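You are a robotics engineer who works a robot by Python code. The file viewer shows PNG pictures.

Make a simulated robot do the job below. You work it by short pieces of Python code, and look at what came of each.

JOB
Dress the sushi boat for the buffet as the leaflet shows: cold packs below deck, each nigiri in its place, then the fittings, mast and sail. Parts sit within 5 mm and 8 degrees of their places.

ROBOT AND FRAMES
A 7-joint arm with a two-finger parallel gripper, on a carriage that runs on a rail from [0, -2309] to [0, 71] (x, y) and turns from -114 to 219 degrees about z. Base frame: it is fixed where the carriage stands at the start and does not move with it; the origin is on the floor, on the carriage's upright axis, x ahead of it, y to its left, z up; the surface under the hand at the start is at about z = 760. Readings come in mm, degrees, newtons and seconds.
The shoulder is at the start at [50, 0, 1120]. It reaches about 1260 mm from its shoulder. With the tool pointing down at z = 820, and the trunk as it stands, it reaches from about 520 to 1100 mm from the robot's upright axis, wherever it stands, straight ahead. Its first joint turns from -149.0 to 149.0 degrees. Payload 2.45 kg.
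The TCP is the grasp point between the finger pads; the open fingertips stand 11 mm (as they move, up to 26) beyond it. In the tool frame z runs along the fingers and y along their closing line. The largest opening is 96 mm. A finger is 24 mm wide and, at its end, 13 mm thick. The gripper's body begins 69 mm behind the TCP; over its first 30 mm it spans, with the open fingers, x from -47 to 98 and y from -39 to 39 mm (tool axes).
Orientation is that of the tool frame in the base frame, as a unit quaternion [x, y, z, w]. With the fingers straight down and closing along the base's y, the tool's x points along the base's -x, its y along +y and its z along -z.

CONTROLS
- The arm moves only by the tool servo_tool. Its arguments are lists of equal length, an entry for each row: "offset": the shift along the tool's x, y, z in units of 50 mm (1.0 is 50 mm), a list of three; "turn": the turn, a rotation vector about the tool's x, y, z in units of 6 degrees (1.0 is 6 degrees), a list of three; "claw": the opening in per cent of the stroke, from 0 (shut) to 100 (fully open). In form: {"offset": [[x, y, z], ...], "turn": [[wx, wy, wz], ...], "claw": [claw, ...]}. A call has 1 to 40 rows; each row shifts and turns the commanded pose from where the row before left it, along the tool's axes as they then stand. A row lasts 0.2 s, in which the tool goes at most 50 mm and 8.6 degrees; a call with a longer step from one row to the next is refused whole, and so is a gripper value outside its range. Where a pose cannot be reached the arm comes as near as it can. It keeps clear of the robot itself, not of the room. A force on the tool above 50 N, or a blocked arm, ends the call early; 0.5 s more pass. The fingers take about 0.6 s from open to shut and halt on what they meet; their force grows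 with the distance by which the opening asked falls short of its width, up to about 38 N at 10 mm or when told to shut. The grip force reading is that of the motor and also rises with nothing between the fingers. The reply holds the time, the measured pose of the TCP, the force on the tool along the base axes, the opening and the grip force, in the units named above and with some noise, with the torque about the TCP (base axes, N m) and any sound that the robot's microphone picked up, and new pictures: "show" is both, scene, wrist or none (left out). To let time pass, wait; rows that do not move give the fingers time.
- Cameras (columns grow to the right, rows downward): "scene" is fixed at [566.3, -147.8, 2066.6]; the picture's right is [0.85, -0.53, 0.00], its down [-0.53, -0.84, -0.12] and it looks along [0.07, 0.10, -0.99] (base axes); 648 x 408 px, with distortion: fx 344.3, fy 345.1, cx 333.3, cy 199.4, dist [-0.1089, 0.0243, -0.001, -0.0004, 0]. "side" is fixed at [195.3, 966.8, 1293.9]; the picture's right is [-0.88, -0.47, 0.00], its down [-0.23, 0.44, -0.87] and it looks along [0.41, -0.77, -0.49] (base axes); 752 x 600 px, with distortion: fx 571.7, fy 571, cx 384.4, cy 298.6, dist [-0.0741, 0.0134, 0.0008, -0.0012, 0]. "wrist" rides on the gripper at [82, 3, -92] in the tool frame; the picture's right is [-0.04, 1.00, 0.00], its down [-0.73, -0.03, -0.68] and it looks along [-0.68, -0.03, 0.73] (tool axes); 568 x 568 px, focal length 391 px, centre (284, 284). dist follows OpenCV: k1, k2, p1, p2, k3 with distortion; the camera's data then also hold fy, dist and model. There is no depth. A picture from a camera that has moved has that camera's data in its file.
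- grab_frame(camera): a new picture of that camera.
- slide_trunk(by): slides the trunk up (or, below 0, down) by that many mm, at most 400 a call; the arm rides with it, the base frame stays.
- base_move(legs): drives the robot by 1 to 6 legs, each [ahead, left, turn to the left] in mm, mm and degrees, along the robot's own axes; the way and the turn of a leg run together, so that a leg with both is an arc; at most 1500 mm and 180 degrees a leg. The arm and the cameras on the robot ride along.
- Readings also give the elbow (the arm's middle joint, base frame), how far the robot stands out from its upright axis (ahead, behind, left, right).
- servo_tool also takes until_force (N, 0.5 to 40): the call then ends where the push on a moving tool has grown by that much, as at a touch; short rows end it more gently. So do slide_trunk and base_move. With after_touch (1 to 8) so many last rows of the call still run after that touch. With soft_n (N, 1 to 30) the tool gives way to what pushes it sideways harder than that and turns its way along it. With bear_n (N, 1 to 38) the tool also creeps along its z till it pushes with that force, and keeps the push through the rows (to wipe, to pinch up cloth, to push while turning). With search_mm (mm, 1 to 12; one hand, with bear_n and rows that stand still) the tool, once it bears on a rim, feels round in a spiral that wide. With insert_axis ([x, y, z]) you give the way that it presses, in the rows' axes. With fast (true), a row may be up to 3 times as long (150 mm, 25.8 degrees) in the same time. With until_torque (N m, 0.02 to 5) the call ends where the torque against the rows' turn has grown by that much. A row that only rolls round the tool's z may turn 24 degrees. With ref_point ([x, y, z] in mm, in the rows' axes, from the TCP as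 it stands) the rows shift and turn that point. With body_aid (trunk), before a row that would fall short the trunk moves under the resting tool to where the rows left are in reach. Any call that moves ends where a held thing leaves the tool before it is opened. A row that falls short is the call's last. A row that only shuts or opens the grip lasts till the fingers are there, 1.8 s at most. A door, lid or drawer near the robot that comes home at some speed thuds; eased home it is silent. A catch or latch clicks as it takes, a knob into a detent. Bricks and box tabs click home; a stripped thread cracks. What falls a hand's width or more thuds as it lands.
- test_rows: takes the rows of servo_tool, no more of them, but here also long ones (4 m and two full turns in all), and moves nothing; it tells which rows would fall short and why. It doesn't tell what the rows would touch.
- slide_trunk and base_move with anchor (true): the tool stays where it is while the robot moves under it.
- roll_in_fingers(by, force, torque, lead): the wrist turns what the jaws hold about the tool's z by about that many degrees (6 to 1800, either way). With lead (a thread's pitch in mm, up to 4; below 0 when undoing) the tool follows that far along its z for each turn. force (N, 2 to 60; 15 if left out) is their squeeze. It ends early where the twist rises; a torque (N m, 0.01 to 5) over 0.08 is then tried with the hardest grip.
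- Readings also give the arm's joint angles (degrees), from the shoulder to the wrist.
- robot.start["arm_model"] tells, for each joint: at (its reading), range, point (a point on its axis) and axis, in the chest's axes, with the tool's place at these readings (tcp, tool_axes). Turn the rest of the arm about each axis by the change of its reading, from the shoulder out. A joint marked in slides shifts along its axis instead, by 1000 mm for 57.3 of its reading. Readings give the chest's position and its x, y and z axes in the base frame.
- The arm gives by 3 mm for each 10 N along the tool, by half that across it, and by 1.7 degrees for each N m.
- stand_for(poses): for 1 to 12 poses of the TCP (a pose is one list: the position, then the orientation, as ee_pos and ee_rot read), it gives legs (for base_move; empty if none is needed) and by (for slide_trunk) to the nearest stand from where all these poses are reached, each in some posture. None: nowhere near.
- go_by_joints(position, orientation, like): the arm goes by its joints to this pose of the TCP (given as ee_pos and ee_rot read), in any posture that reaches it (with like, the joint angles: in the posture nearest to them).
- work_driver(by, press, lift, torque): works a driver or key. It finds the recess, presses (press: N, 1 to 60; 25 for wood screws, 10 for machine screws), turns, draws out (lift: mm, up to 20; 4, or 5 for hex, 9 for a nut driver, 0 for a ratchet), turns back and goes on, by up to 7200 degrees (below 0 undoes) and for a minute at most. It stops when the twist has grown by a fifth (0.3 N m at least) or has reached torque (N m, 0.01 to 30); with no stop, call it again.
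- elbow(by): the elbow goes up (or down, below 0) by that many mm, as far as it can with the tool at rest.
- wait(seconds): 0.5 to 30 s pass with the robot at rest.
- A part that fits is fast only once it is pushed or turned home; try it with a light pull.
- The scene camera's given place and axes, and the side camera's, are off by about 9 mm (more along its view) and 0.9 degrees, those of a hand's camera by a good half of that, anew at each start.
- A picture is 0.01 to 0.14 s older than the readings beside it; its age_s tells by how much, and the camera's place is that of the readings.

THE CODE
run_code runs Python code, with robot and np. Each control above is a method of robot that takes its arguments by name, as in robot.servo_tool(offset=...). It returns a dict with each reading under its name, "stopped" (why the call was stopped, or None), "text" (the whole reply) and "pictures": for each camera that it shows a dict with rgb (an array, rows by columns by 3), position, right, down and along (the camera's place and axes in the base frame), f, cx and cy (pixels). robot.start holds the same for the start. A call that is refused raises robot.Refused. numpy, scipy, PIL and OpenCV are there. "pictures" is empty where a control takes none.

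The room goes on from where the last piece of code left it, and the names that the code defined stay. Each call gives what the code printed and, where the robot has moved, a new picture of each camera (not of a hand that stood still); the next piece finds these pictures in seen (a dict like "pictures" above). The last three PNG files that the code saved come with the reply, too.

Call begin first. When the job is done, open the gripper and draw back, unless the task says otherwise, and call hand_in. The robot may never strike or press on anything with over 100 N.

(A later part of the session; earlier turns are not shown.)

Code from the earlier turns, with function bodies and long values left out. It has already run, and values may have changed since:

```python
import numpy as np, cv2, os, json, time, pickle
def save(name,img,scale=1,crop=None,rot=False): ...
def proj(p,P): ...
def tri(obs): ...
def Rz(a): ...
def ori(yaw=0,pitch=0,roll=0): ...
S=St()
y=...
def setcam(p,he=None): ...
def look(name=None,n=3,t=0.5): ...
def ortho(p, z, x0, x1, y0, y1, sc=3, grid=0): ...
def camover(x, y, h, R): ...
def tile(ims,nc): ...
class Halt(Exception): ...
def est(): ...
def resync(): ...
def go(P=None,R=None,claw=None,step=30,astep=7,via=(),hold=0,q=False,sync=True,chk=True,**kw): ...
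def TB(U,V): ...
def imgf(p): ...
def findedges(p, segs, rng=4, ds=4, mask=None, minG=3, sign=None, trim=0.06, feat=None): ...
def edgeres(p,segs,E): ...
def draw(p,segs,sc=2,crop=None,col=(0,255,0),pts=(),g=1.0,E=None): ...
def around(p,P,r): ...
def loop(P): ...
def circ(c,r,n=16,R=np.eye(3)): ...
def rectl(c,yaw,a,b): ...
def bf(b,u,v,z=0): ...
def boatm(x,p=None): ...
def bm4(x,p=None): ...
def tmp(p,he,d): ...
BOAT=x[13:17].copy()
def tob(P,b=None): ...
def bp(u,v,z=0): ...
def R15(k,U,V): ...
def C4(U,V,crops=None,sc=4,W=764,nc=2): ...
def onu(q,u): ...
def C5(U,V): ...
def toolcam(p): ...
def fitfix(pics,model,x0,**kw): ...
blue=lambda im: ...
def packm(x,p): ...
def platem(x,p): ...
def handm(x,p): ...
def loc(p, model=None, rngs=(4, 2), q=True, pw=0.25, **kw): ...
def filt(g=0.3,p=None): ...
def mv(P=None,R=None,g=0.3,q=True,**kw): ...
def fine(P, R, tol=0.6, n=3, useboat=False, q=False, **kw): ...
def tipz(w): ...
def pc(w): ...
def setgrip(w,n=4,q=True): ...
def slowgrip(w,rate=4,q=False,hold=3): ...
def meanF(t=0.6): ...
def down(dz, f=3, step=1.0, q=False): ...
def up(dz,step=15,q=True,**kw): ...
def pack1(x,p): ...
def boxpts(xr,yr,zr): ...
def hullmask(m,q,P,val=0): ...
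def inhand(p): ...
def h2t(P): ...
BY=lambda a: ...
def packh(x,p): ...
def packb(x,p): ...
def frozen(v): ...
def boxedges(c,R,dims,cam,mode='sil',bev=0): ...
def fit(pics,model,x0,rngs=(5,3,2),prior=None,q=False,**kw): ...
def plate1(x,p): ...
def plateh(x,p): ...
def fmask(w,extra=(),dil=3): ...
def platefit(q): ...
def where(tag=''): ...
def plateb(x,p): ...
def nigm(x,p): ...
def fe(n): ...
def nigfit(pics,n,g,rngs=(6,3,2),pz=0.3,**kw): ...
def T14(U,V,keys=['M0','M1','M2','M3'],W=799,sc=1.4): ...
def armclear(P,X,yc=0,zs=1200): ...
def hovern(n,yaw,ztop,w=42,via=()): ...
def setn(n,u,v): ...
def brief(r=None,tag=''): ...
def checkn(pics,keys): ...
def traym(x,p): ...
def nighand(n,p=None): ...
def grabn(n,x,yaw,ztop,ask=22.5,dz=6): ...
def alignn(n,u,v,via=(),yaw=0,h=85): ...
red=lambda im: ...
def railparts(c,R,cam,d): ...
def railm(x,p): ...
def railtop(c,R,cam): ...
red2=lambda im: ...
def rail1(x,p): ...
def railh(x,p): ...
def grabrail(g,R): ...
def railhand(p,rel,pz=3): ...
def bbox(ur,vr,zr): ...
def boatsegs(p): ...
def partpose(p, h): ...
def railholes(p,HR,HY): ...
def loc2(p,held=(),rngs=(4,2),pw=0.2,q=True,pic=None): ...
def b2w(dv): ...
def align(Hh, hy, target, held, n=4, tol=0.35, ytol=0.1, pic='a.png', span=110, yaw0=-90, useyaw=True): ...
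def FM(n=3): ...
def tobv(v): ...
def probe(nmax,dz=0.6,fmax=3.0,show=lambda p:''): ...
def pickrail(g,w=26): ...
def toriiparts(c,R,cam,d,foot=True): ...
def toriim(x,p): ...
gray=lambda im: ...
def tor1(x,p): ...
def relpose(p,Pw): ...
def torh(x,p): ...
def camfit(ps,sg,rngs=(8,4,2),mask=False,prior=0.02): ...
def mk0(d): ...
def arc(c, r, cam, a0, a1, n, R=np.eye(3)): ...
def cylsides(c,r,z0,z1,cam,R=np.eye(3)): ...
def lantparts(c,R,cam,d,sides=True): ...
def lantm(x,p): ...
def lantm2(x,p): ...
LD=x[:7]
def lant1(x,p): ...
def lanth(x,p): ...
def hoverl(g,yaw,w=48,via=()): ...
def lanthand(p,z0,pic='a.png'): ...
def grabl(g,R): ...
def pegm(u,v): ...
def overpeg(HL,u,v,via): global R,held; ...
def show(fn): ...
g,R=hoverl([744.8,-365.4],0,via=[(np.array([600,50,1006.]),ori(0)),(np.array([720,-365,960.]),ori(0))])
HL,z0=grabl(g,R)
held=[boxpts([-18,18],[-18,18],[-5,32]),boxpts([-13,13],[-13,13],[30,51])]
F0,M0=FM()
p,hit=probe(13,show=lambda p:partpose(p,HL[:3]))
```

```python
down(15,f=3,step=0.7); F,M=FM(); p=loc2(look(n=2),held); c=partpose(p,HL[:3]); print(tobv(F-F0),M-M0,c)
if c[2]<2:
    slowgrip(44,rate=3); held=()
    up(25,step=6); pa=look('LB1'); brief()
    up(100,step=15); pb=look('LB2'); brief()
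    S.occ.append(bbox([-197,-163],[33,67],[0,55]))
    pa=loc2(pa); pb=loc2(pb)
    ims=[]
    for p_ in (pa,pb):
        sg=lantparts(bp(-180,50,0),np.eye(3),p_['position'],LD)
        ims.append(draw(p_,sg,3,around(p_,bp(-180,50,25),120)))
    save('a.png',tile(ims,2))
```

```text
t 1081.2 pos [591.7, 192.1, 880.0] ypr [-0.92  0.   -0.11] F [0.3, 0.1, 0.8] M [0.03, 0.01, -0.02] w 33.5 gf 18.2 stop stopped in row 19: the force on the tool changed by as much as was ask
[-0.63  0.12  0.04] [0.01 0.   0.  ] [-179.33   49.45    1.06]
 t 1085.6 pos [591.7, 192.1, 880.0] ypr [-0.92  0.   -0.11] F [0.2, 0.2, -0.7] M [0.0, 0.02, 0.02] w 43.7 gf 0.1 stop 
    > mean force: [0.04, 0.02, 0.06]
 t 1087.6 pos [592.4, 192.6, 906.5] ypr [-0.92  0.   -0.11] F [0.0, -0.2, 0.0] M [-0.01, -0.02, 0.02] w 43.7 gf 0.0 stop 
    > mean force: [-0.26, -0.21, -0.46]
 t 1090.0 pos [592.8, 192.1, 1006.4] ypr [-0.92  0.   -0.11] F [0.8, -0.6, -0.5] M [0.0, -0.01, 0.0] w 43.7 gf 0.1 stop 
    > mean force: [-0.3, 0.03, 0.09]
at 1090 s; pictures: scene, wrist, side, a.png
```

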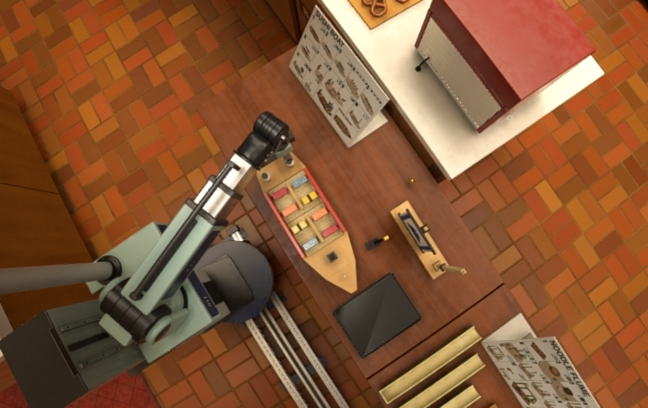

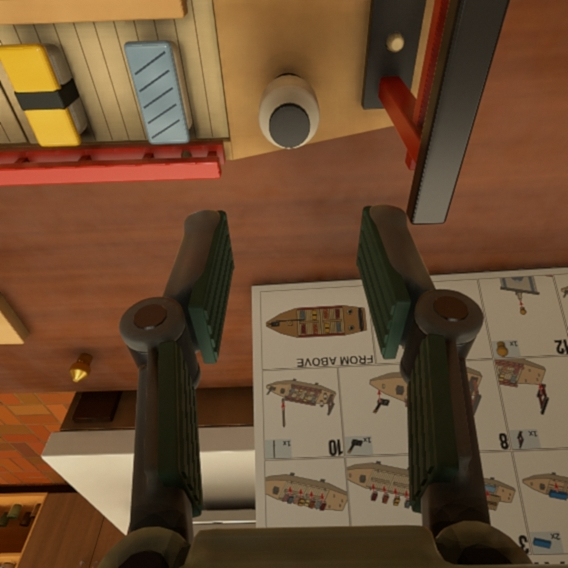

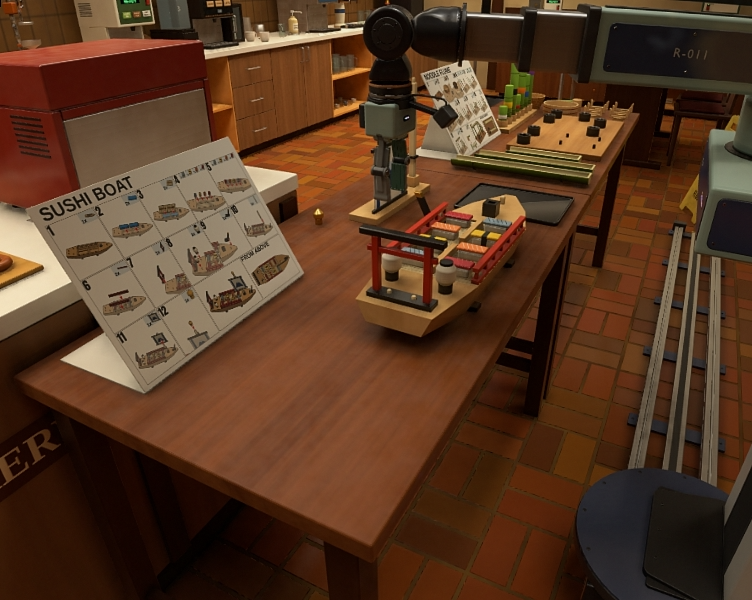

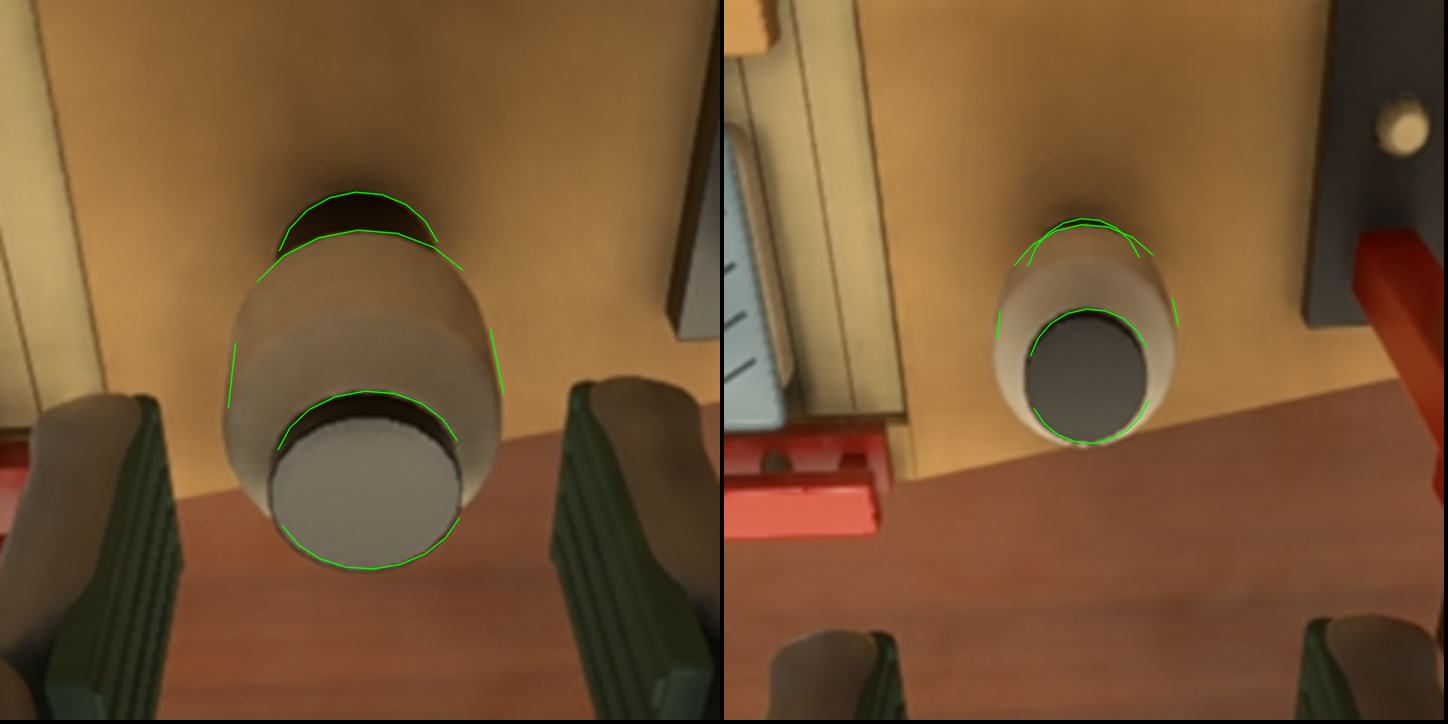

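```python
mv([620,-60,1000],ori(0),claw=100)
C=np.array([700,-218,0.])
def vp(yaw,s,z,lat=0): return C-Rz(yaw)@[s,lat,0]+[0,0,z]
mv(vp(0,60,885),ori(0),via=[(vp(0,60,960),ori(0))]); look('P0')
mv(vp(0,-5,880),ori(0)); look('P1')
mv(vp(-45,50,880),ori(-45)); look('P2')
mv(vp(-90,10,880),ori(-90)); look('P3')
mv(vp(-90,80,880),ori(-90)); look('P4'); brief()
ims=[draw(S.pics[k],[],3,around(S.pics[k],[700,-218,790],90),g=0.6) for k in ['P0','P1','P2','P3','P4']]
save('a.png',tile(ims,3))
```

```text
t 1106.7 pos [699.8, -138.2, 879.8] ypr [-90.    -0.08  -0.24] F [-0.1, -0.1, 0.6] M [0.0, 0.01, 0.05] w 96.1 gf 0.0 stop 
    > mean force: [0.29, 0.18, -0.36]
at 1107 s; pictures: scene, wrist, side, a.png
```

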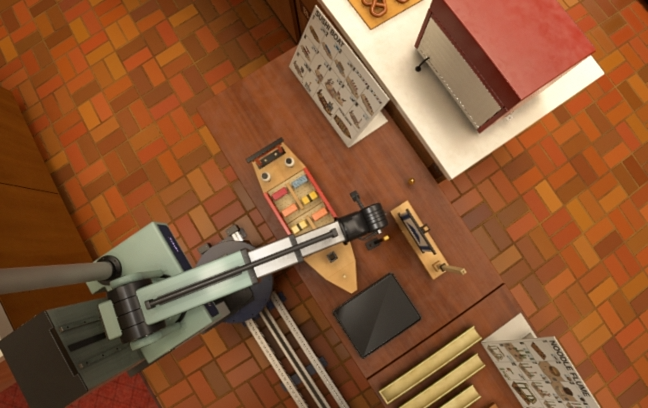

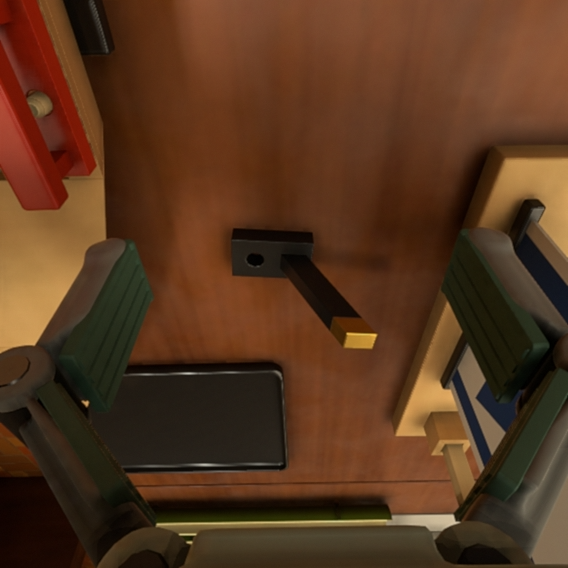

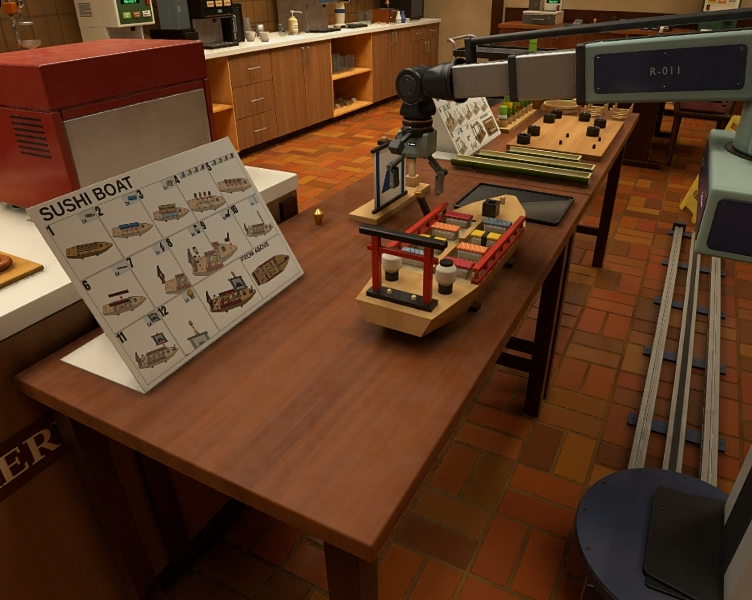

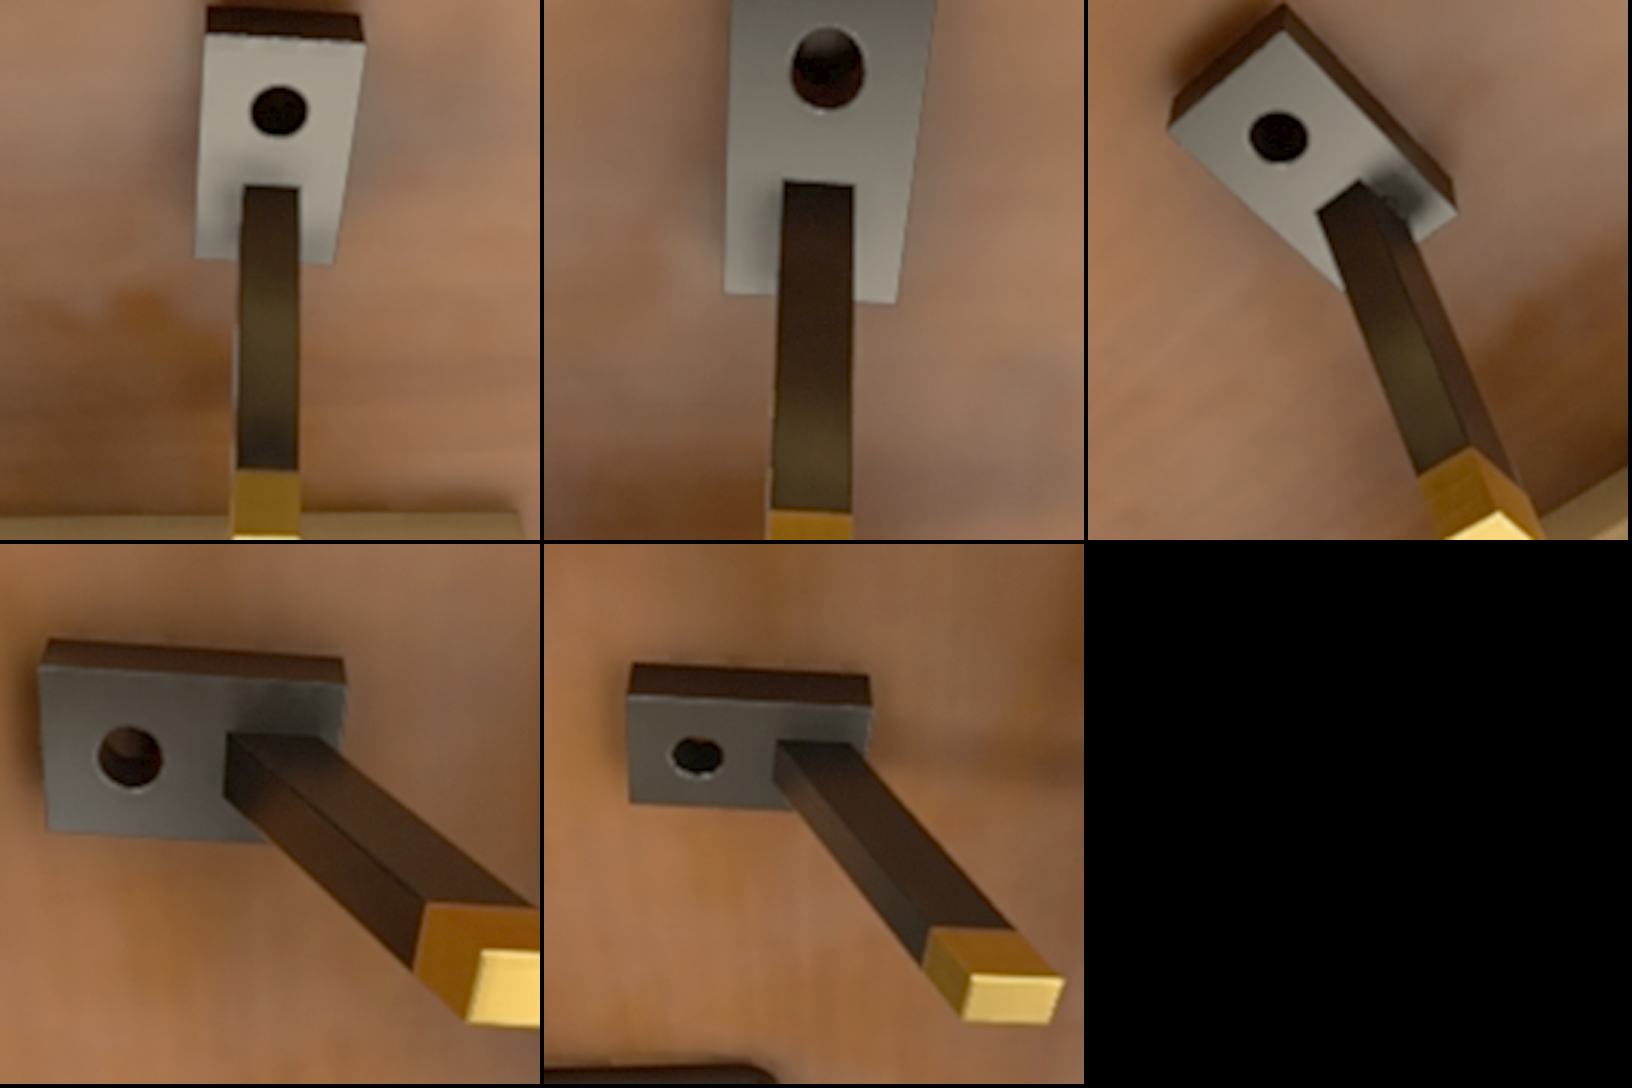

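```python
keys=['P0','P1','P2','P3','P4']
crs=[around(S.pics[k],[700,-218,790],90) for k in keys]; print(crs)
def TP(U,V,keys=keys,crs=crs,W=544,sc=3,nc=3):
    i=int(V//W)*nc+int(U//W); c=crs[i]
    return S.pics[keys[i]],np.array([c[0]+((U%W)+.5)/sc-.5,c[1]+((V%W)+.5)/sc-.5])
pts={'hole':[(279,111),(828,68),(1279,137),(130,759),(698,757)],
 'c-+top':[(366,42),(1284,31),(40,667),(627,695)],
 'c--top':[(204,36),(1168,127),(47,830),(630,802)],
 'c++top':[(333,264),(896,303),(1457,212),(348,686),(872,706)],
 'c+-top':[(195,258),(724,293)],
 'c-+bot':[(360,14),(1284,4),(49,640),(632,662)],
 'root-+':[(300,187),(855,185),(1361,180),(228,733),(779,741)],
 'root--':[(245,185),(783,181),(1317,212),(224,794),(775,778)],
 'gold-+':[(300,472),(852,515),(1472,447),(428,903),(932,928)],
 'gold--':[(236,470),(772,512),(1420,477),(414,970),(924,965)],
 'tip-+':[(1500,511),(483,950),(971,975)],
 'tip--':[(468,1021),(963,1021)],
 }
for k,v in pts.items():
    P,e=tri([TP(*a) for a in v]); print(k,P,np.abs(e).max().round(2))
B=bp(265,0,0)
def vb(yaw,s,z): return B-Rz(yaw)@[s,0,0]+[0,0,z]
mv(vb(-90,0,75),ori(-90),via=[(S.cp+[0,0,50],ori(-90)),(vb(-90,0,101),ori(-90))]); look('Q0',n=5)
mv(vb(-45,20,62),ori(-45)); look('Q1',n=5)
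mv(vb(0,10,45),ori(0)); look('Q2',n=5)
mv(vb(0,-45,45),ori(0)); look('Q3',n=5)
ims=[draw(S.pics[k],[],10,around(S.pics[k],B+[0,0,7],36),g=0.9) for k in ['Q0','Q1','Q2','Q3']]
save('a.png',tile(ims,2)); brief()
```

```text
[(202, 160, 382, 340), (198, 52, 378, 232), (200, 151, 380, 331), (203, 84, 383, 264), (204, 189, 384, 369)]
hole [ 675.98 -215.61  772.41] 1.82
c-+top [ 662.85 -199.68  771.74] 2.43
c--top [ 659.97 -228.61  771.68] 2.04
c++top [ 712.8  -204.54  771.79] 1.33
c+-top [ 712.5  -234.08  767.79] 0.0
c-+bot [ 662.89 -199.79  760.15] 1.83
root-+ [ 693.05 -211.6   772.8 ] 1.92
root-- [ 692.05 -222.66  772.36] 1.6
gold-+ [ 720.3  -214.02  824.21] 1.78
gold-- [ 719.57 -225.44  823.55] 1.65
tip-+ [ 725.46 -213.08  836.59] 1.07
tip-- [ 724.67 -224.46  837.05] 0.53
 t 1118.1 pos [581.4, -251.8, 875.2] ypr [-0.11  0.11  0.  ] F [-0.6, 0.5, 0.0] M [-0.03, -0.01, 0.02] w 96.1 gf 0.1 stop 
    > mean force: [-0.16, 0.11, -0.17]
at 1118 s; pictures: scene, wrist, side, a.png
```

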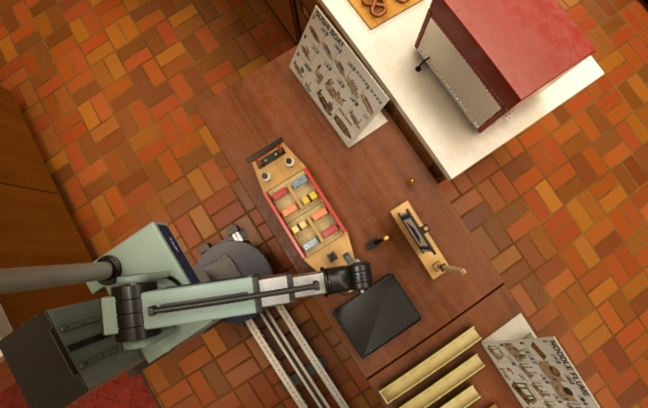

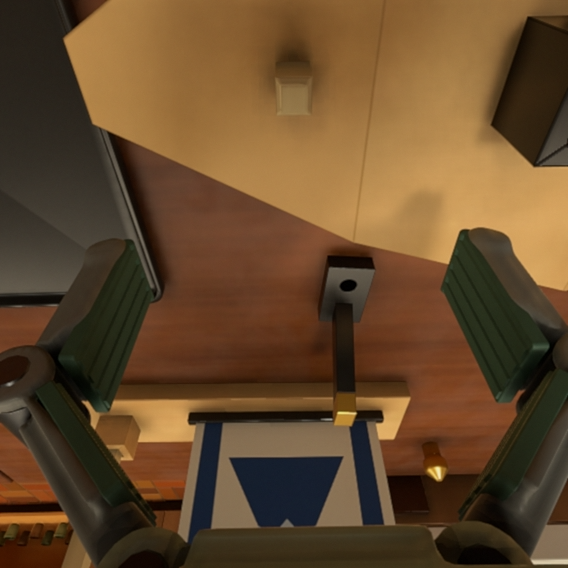

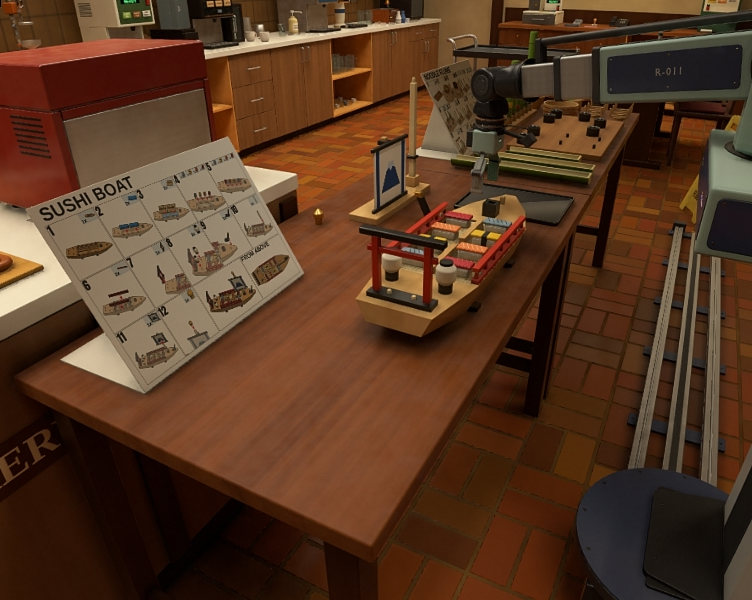

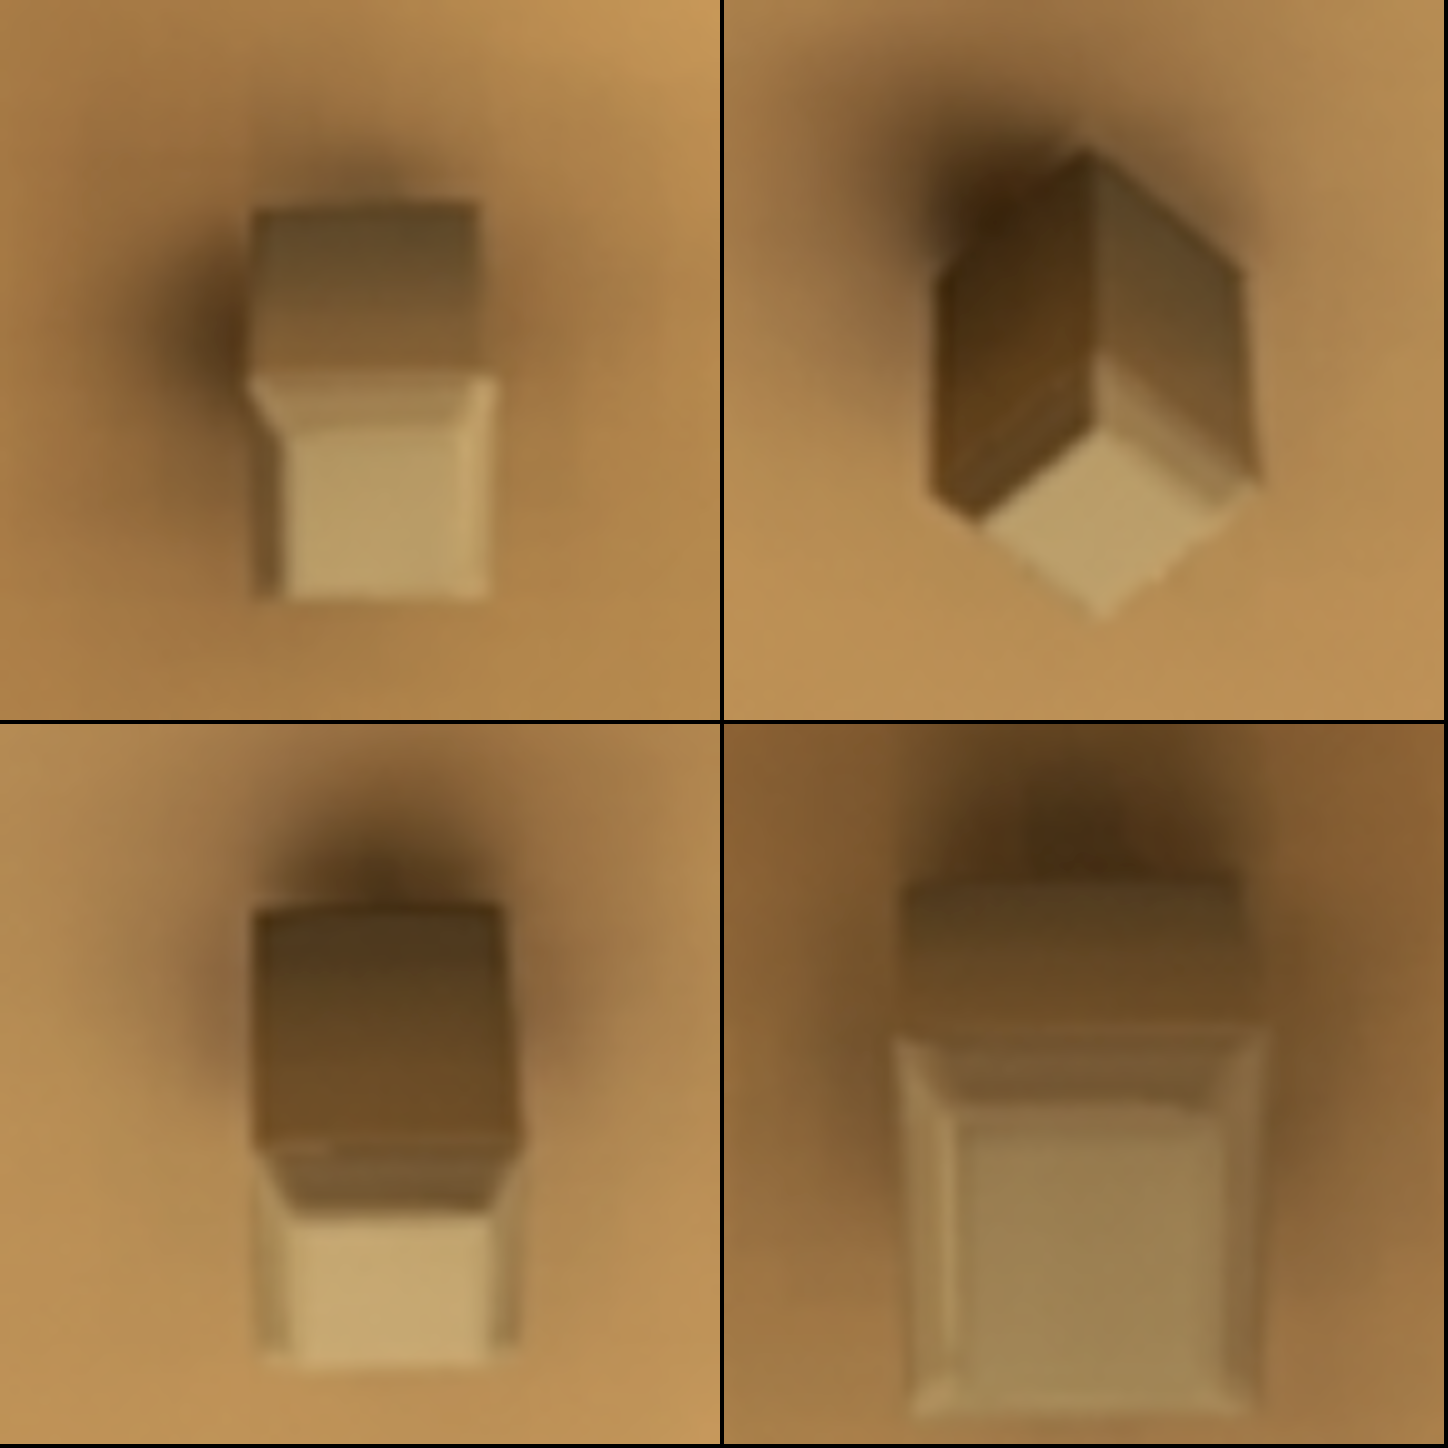

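```python
def prowparts(h,R,cam,d,hole=True):
    # h: hole centre at the plate's underside; d: back, front, width, height, hole r
    a,b,w,t,r=d[:5]
    c=h+R@[(b-a)/2,0,t/2]
    sg=boxedges(c,R,[a+b,w,t],cam,mode='vis')
    if hole: sg=sg+[s[:2] for s in circ(h+R@[0,0,t],r,12,R)]
    return sg
def armpts(h,R):
    return np.array([h+R@[x,y,z] for x,y,z in [(15,-7,12),(15,7,12),(35,-7,12),(35,7,12),(48,-7,79),(48,7,79),(67,-7,70),(67,7,70)]])
h0=np.array([676,-215.6,760.])
for k in keys:
    p=S.pics[k]; m=fmask(96); hullmask(m,p,armpts(h0,Rz(-5.5))); p['mask']=m
def prowm(x,p): return prowparts(np.array([x[0],x[1],760.]),Rz(x[2]),p['position'],x[3:])
x=fit([S.pics[k] for k in keys],prowm,[676,-215.6,-5.5,14.7,35.5,29.5,12,5.4],rngs=(4,3,2),minG=3,ds=1.5,trim=0.1)
PD=x[3:].copy(); PX=x[:3].copy()
ims=[draw(S.pics[k],prowm(x,S.pics[k]),4,around(S.pics[k],[686,-216,766],66),g=0.6,E=E) for k,E in zip(keys,S.Es)]
save('a.png',tile(ims,3))
Qs=[loc2(S.pics[k]) for k in ['Q0','Q1','Q2','Q3']]
for q in Qs: print(q['d'],len(q['E']),q['med']); q['mask']=fmask(96)
def sqpeg(x,p):
    c=bp(x[0],x[1],x[4]/2); R=Rz(BOAT[2]+x[2]); sg=boxedges(c,R,[x[3],x[3],x[4]],p['position'],mode='vis')
    return [s for s in sg if min(s[0][2],s[1][2])<BOAT[3]+1]
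y=fit(Qs,sqpeg,[265,0,0,10,12],rngs=(4,2),minG=2,ds=1.5,trim=0.15,prior=[0,0,0,0,5])
save('b.png',tile([draw(q,sqpeg(y,q),10,around(q,B+[0,0,7],36),E=E) for q,E in zip(Qs,S.Es)],2))
```

```text
fit [ 676.22 -215.71   -5.43   14.76   35.23   29.58   11.79    5.56] n [187, 130, 176, 153, 142] med 0.52 rms 0.78
Traceback (most recent call last):
  File "code101", line 18, in <module>
    Qs=[loc2(S.pics[k]) for k in ['Q0','Q1','Q2','Q3']]
        ~~~~^^^^^^^^^^^
  File "code66", line 5, in loc2
    for P in S.occ: hullmask(m,p,P)
                    ~~~~~~~~^^^^^^^
cv2.error: OpenCV(4.12.0) /io/opencv/modules/imgproc/src/drawing.cpp:2404: error: (-215:Assertion failed) points.checkVector(2, CV_32S) >= 0 in function 'fillConvexPoly'
at 1118 s; pictures: a.png
```

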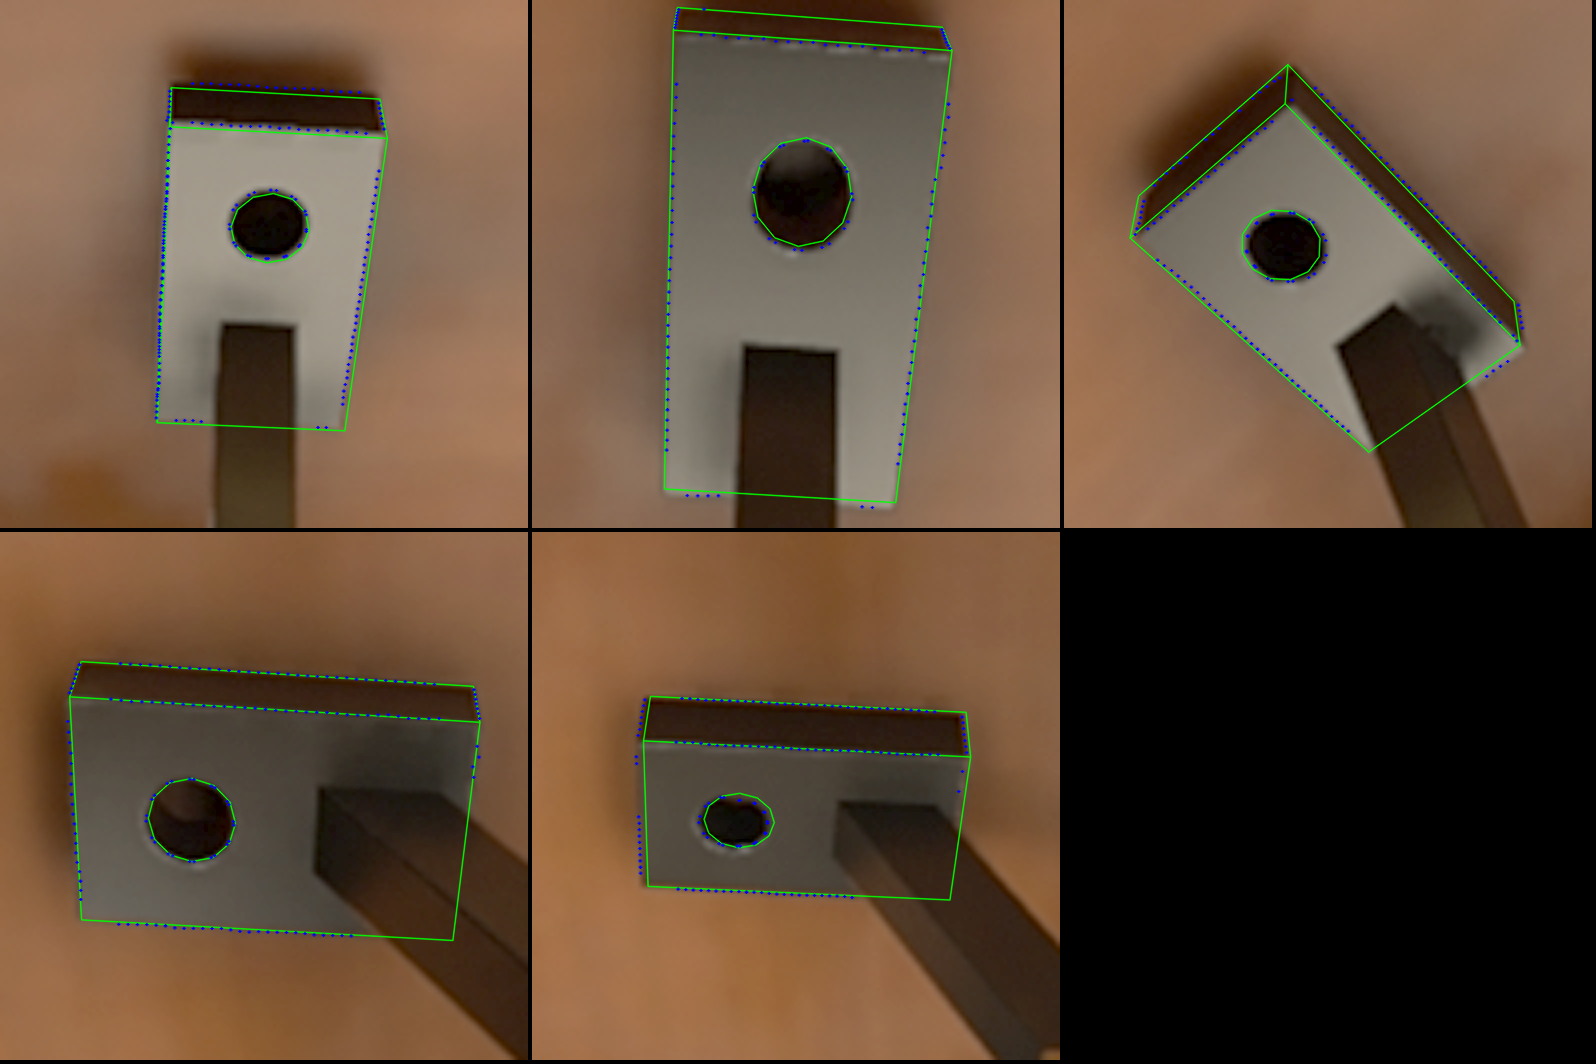

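```python
def hullmask(m,q,P,val=0):
    P=np.array(P,float); d=(P-q['position'])@q['along']; near=8.
    ok=d>near
    if not ok.any(): return
    pts=[P[ok]]
    if not ok.all():
        for i in np.where(ok)[0]:
            for j in np.where(~ok)[0]:
                t=(d[i]-near)/(d[i]-d[j]); pts.append((P[i]+t*(P[j]-P[i]))[None])
    uv=proj(q,np.vstack(pts)); uv=np.clip(uv,-30000,30000)
    h=cv2.convexHull(np.round(uv).astype(np.int32))
    cv2.fillConvexPoly(m,h,val)
Qs=[loc2(S.pics[k]) for k in ['Q0','Q1','Q2','Q3']]
for q in Qs: print(q['d'],len(q['E']),q['med']); q['mask']=fmask(96)
def sqpeg(x,p):
    c=bp(x[0],x[1],x[4]/2); R=Rz(BOAT[2]+x[2]); sg=boxedges(c,R,[x[3],x[3],x[4]],p['position'],mode='vis')
    return [s for s in sg if min(s[0][2],s[1][2])<BOAT[3]+1]
y=fit(Qs,sqpeg,[265,0,0,10,12],rngs=(4,2),minG=2,ds=1.5,trim=0.15,prior=[0,0,0,0,5])
save('b.png',tile([draw(q,sqpeg(y,q),8,around(q,B+[0,0,7],36),E=E) for q,E in zip(Qs,S.Es)],4)[:,:1700])
save('a.png',tile([draw(q,boatsegs(q)[0],1.4,E=q['E']) for q in Qs],2))
print([np.round([tob(a),tob(b)],1).tolist() for a,b,*_ in bm4(BOAT)[:12]])
```

```text
[-0.01  0.77 -0.57  0.33 -0.05 -0.65] 99 0.07015682449649138
[-0.31  0.19 -0.37 -2.77 -2.88 -1.09] 147 0.18229623606555848
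[-0.97 -0.4  -0.07 -0.02  1.1  -1.04] 121 0.08688398327828262
[-0.84  0.69 -0.73 -0.22 -1.18  0.12] 81 0.07886855935157323
fit [264.92  -0.16  -0.16   9.89  12.  ] n [20, 30, 20, 19] med 0.27 rms 0.48
[[[-270.0, 68.0, 0.0], [-140.0, 92.0, 0.0]], [[-140.0, 92.0, 0.0], [140.0, 92.0, 0.0]], [[140.0, 92.0, 0.0], [240.0, 62.0, 0.0]], [[240.0, 62.0, 0.0], [330.0, 12.0, 0.0]], [[330.0, 12.0, 0.0], [330.0, -12.0, 0.0]], [[330.0, -12.0, 0.0], [240.0, -62.0, 0.0]], [[240.0, -62.0, 0.0], [140.0, -92.0, 0.0]], [[140.0, -92.0, 0.0], [-140.0, -92.0, 0.0]], [[-140.0, -92.0, 0.0], [-270.0, -68.0, 0.0]], [[-270.0, -68.0, 0.0], [-270.0, 68.0, 0.0]], [[140.0, -58.0, 0.0], [140.0, 58.0, 0.0]], [[-140.0, -58.0, 0.0], [-140.0, 58.0, 0.0]]]
at 1118 s; pictures: b.png, a.png
```

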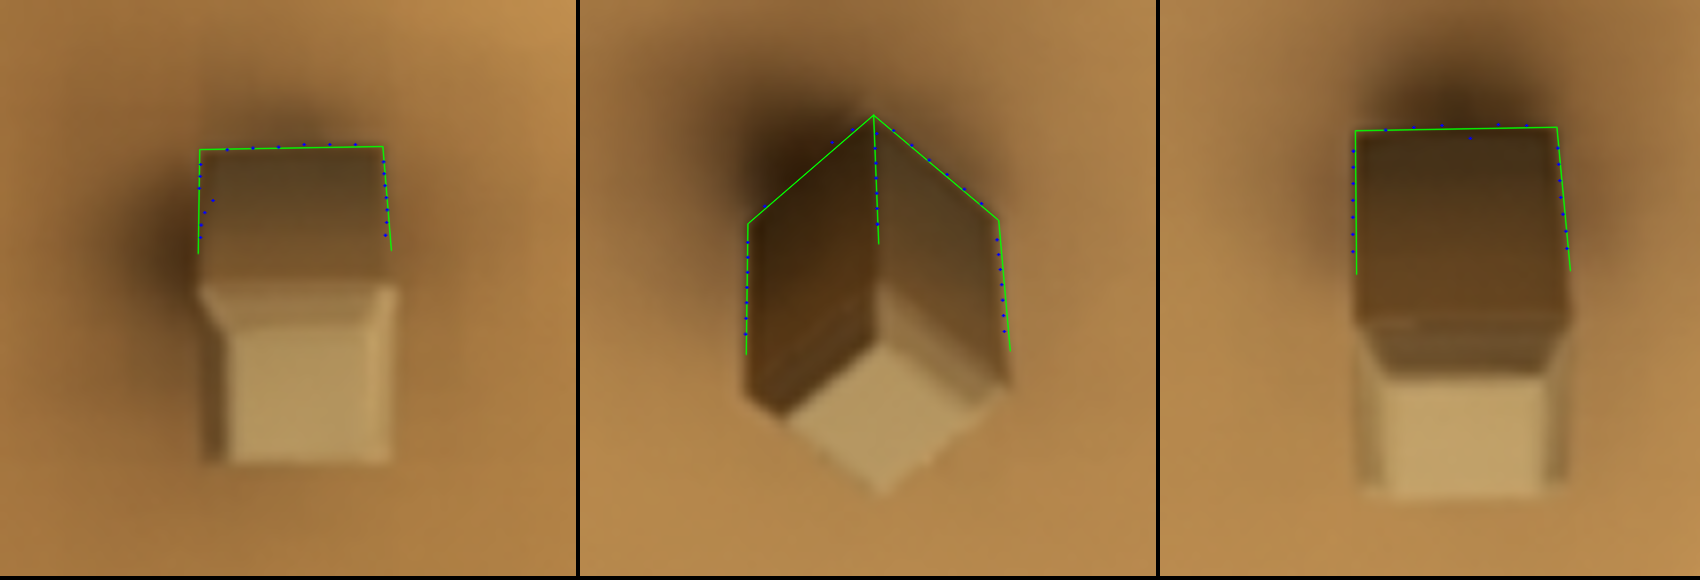

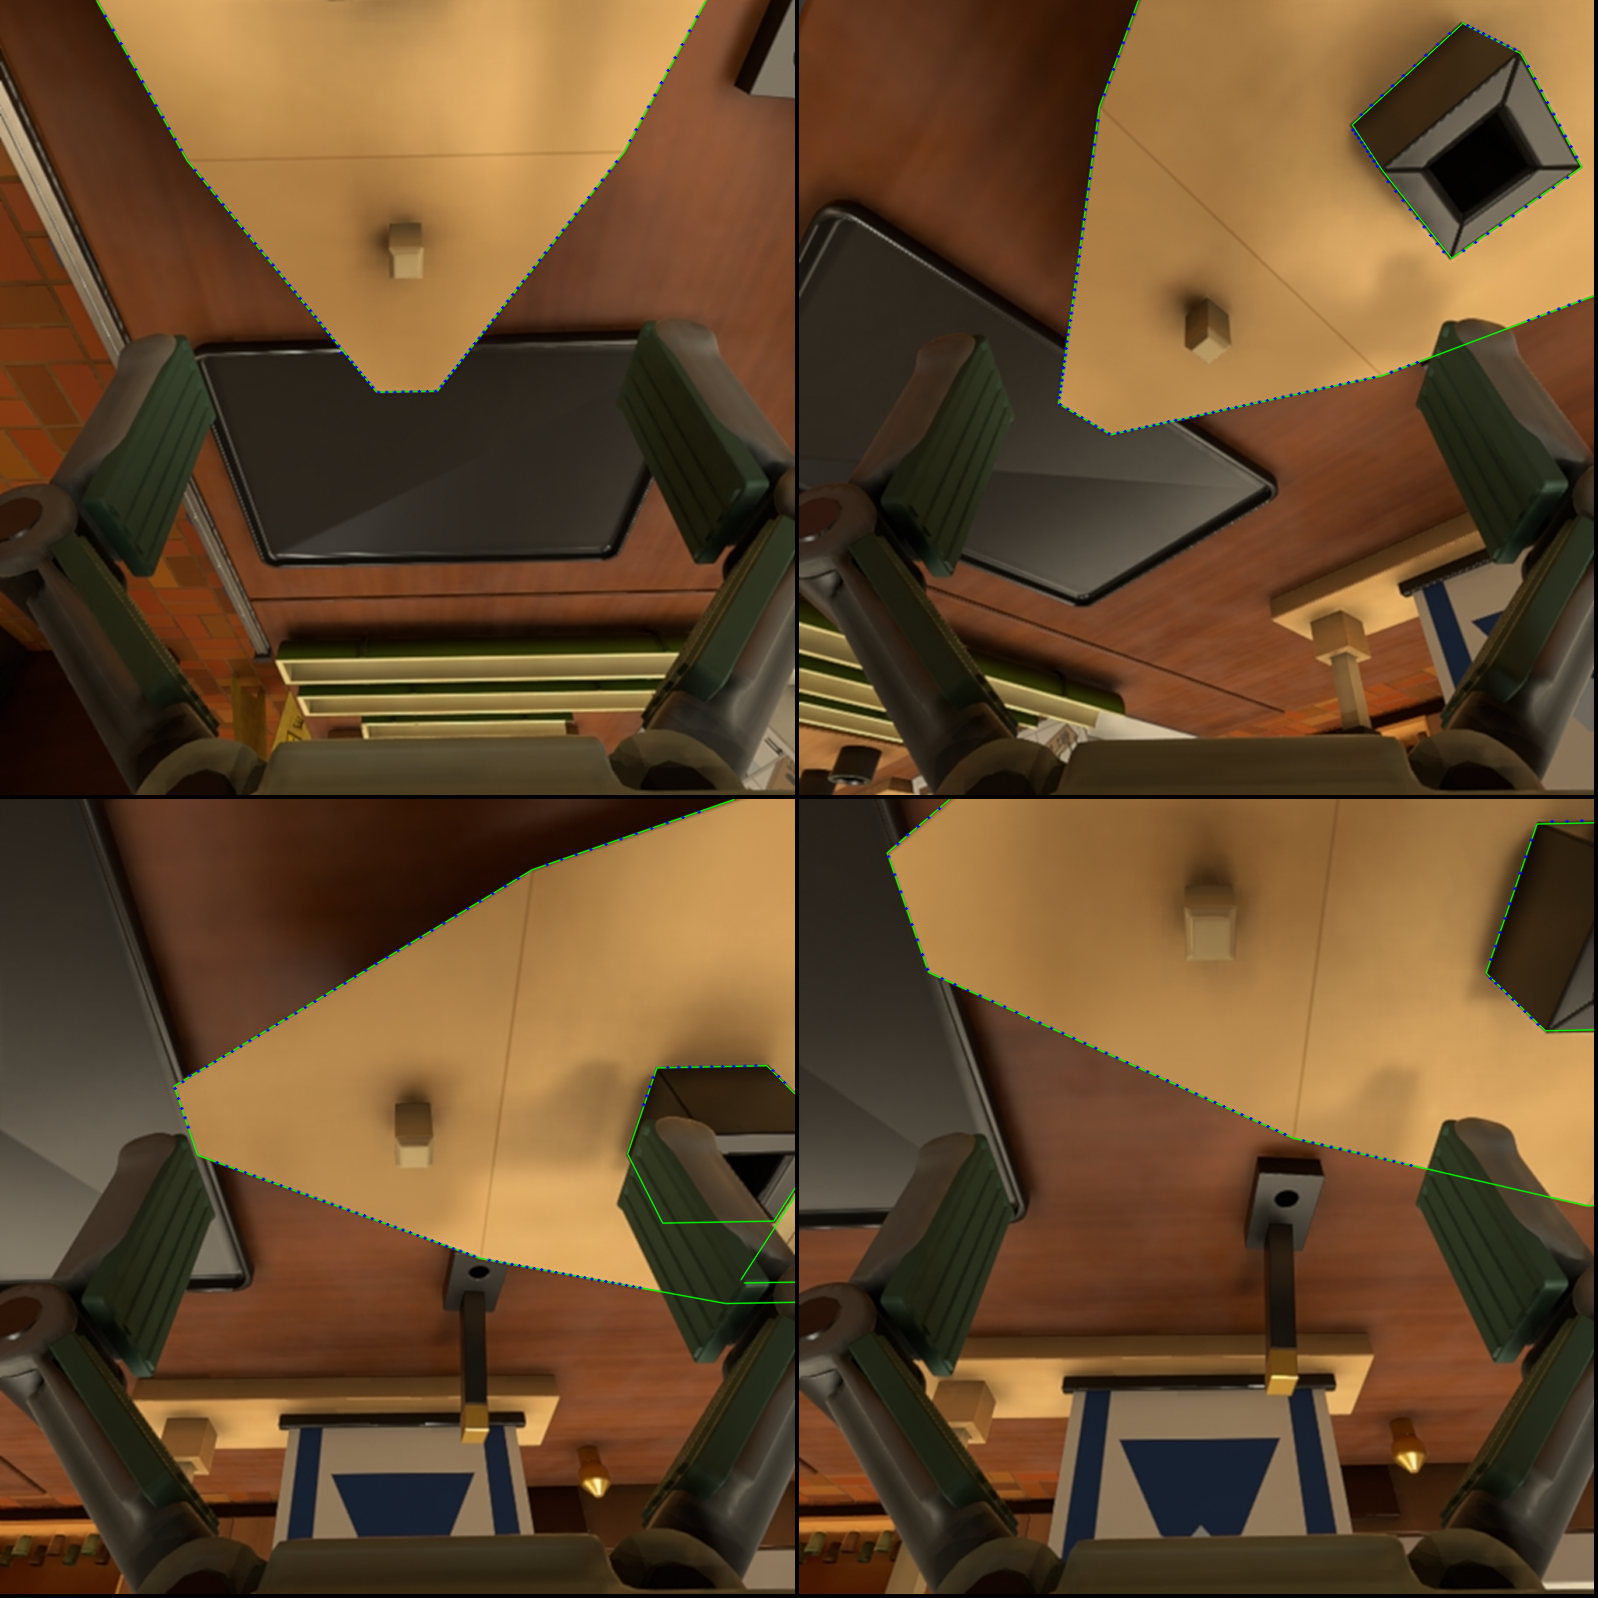

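```python
qk=['Q0','Q1','Q2','Q3']; qc=[around(S.pics[k],B+[0,0,7],36) for k in qk]
def TQ(U,V):
    i=int(V//724)*2+int(U//724); c=qc[i]
    return Qs[i],np.array([c[0]+((U%724)+.5)/10-.5,c[1]+((V%724)+.5)/10-.5])
for nm,v in {'shoulder':[(247,378),(1096,350),(524,1142),(1272,1028)],'top':[(282,436),(1098,430),(490,1212),(1215,1105)]}.items():
    P,e=tri([TQ(*a) for a in v]); print(nm,tob(P),np.abs(e).max())
PD=np.array([14.8,35.2,29.7,11.9,5.56])
R=ori(PX[2]); G=np.r_[PX[:2],788.5]+Rz(PX[2])@[5,0,0]
mv(G+[0,0,100],R,via=[(S.cp+[0,0,25],S.cR)],claw=pc(48))
p=fine(G+[0,0,30],R,n=2,step=12,tol=0.8)
def prow1(x,p): return prowparts(np.array([x[0],x[1],760.]),Rz(x[2]),p['position'],PD)
m=fmask(p['w'],dil=1); hullmask(m,p,armpts(np.r_[PX[:2],760],Rz(PX[2]))); p['mask']=m
x=fit([p],prow1,PX,rngs=(5,3,2),minG=3,ds=1.5,trim=0.1)
save('a.png',draw(p,prow1(x,p),5,around(p,[686,-216,766],100),g=0.7,E=S.Es[0]))
```

```text
shoulder [259.95  -5.09  15.48] 0.5718360241692153
top [261.4   -3.73  17.87] 0.43497630458989534
fine err [-0.03 -0.76  0.56] [-0.15 -0.04 -0.36] tries 2
fit [ 677.23 -216.48   -5.71] n [146] med 0.49 rms 0.62
at 1124 s; pictures: scene, wrist, side, a.png
```

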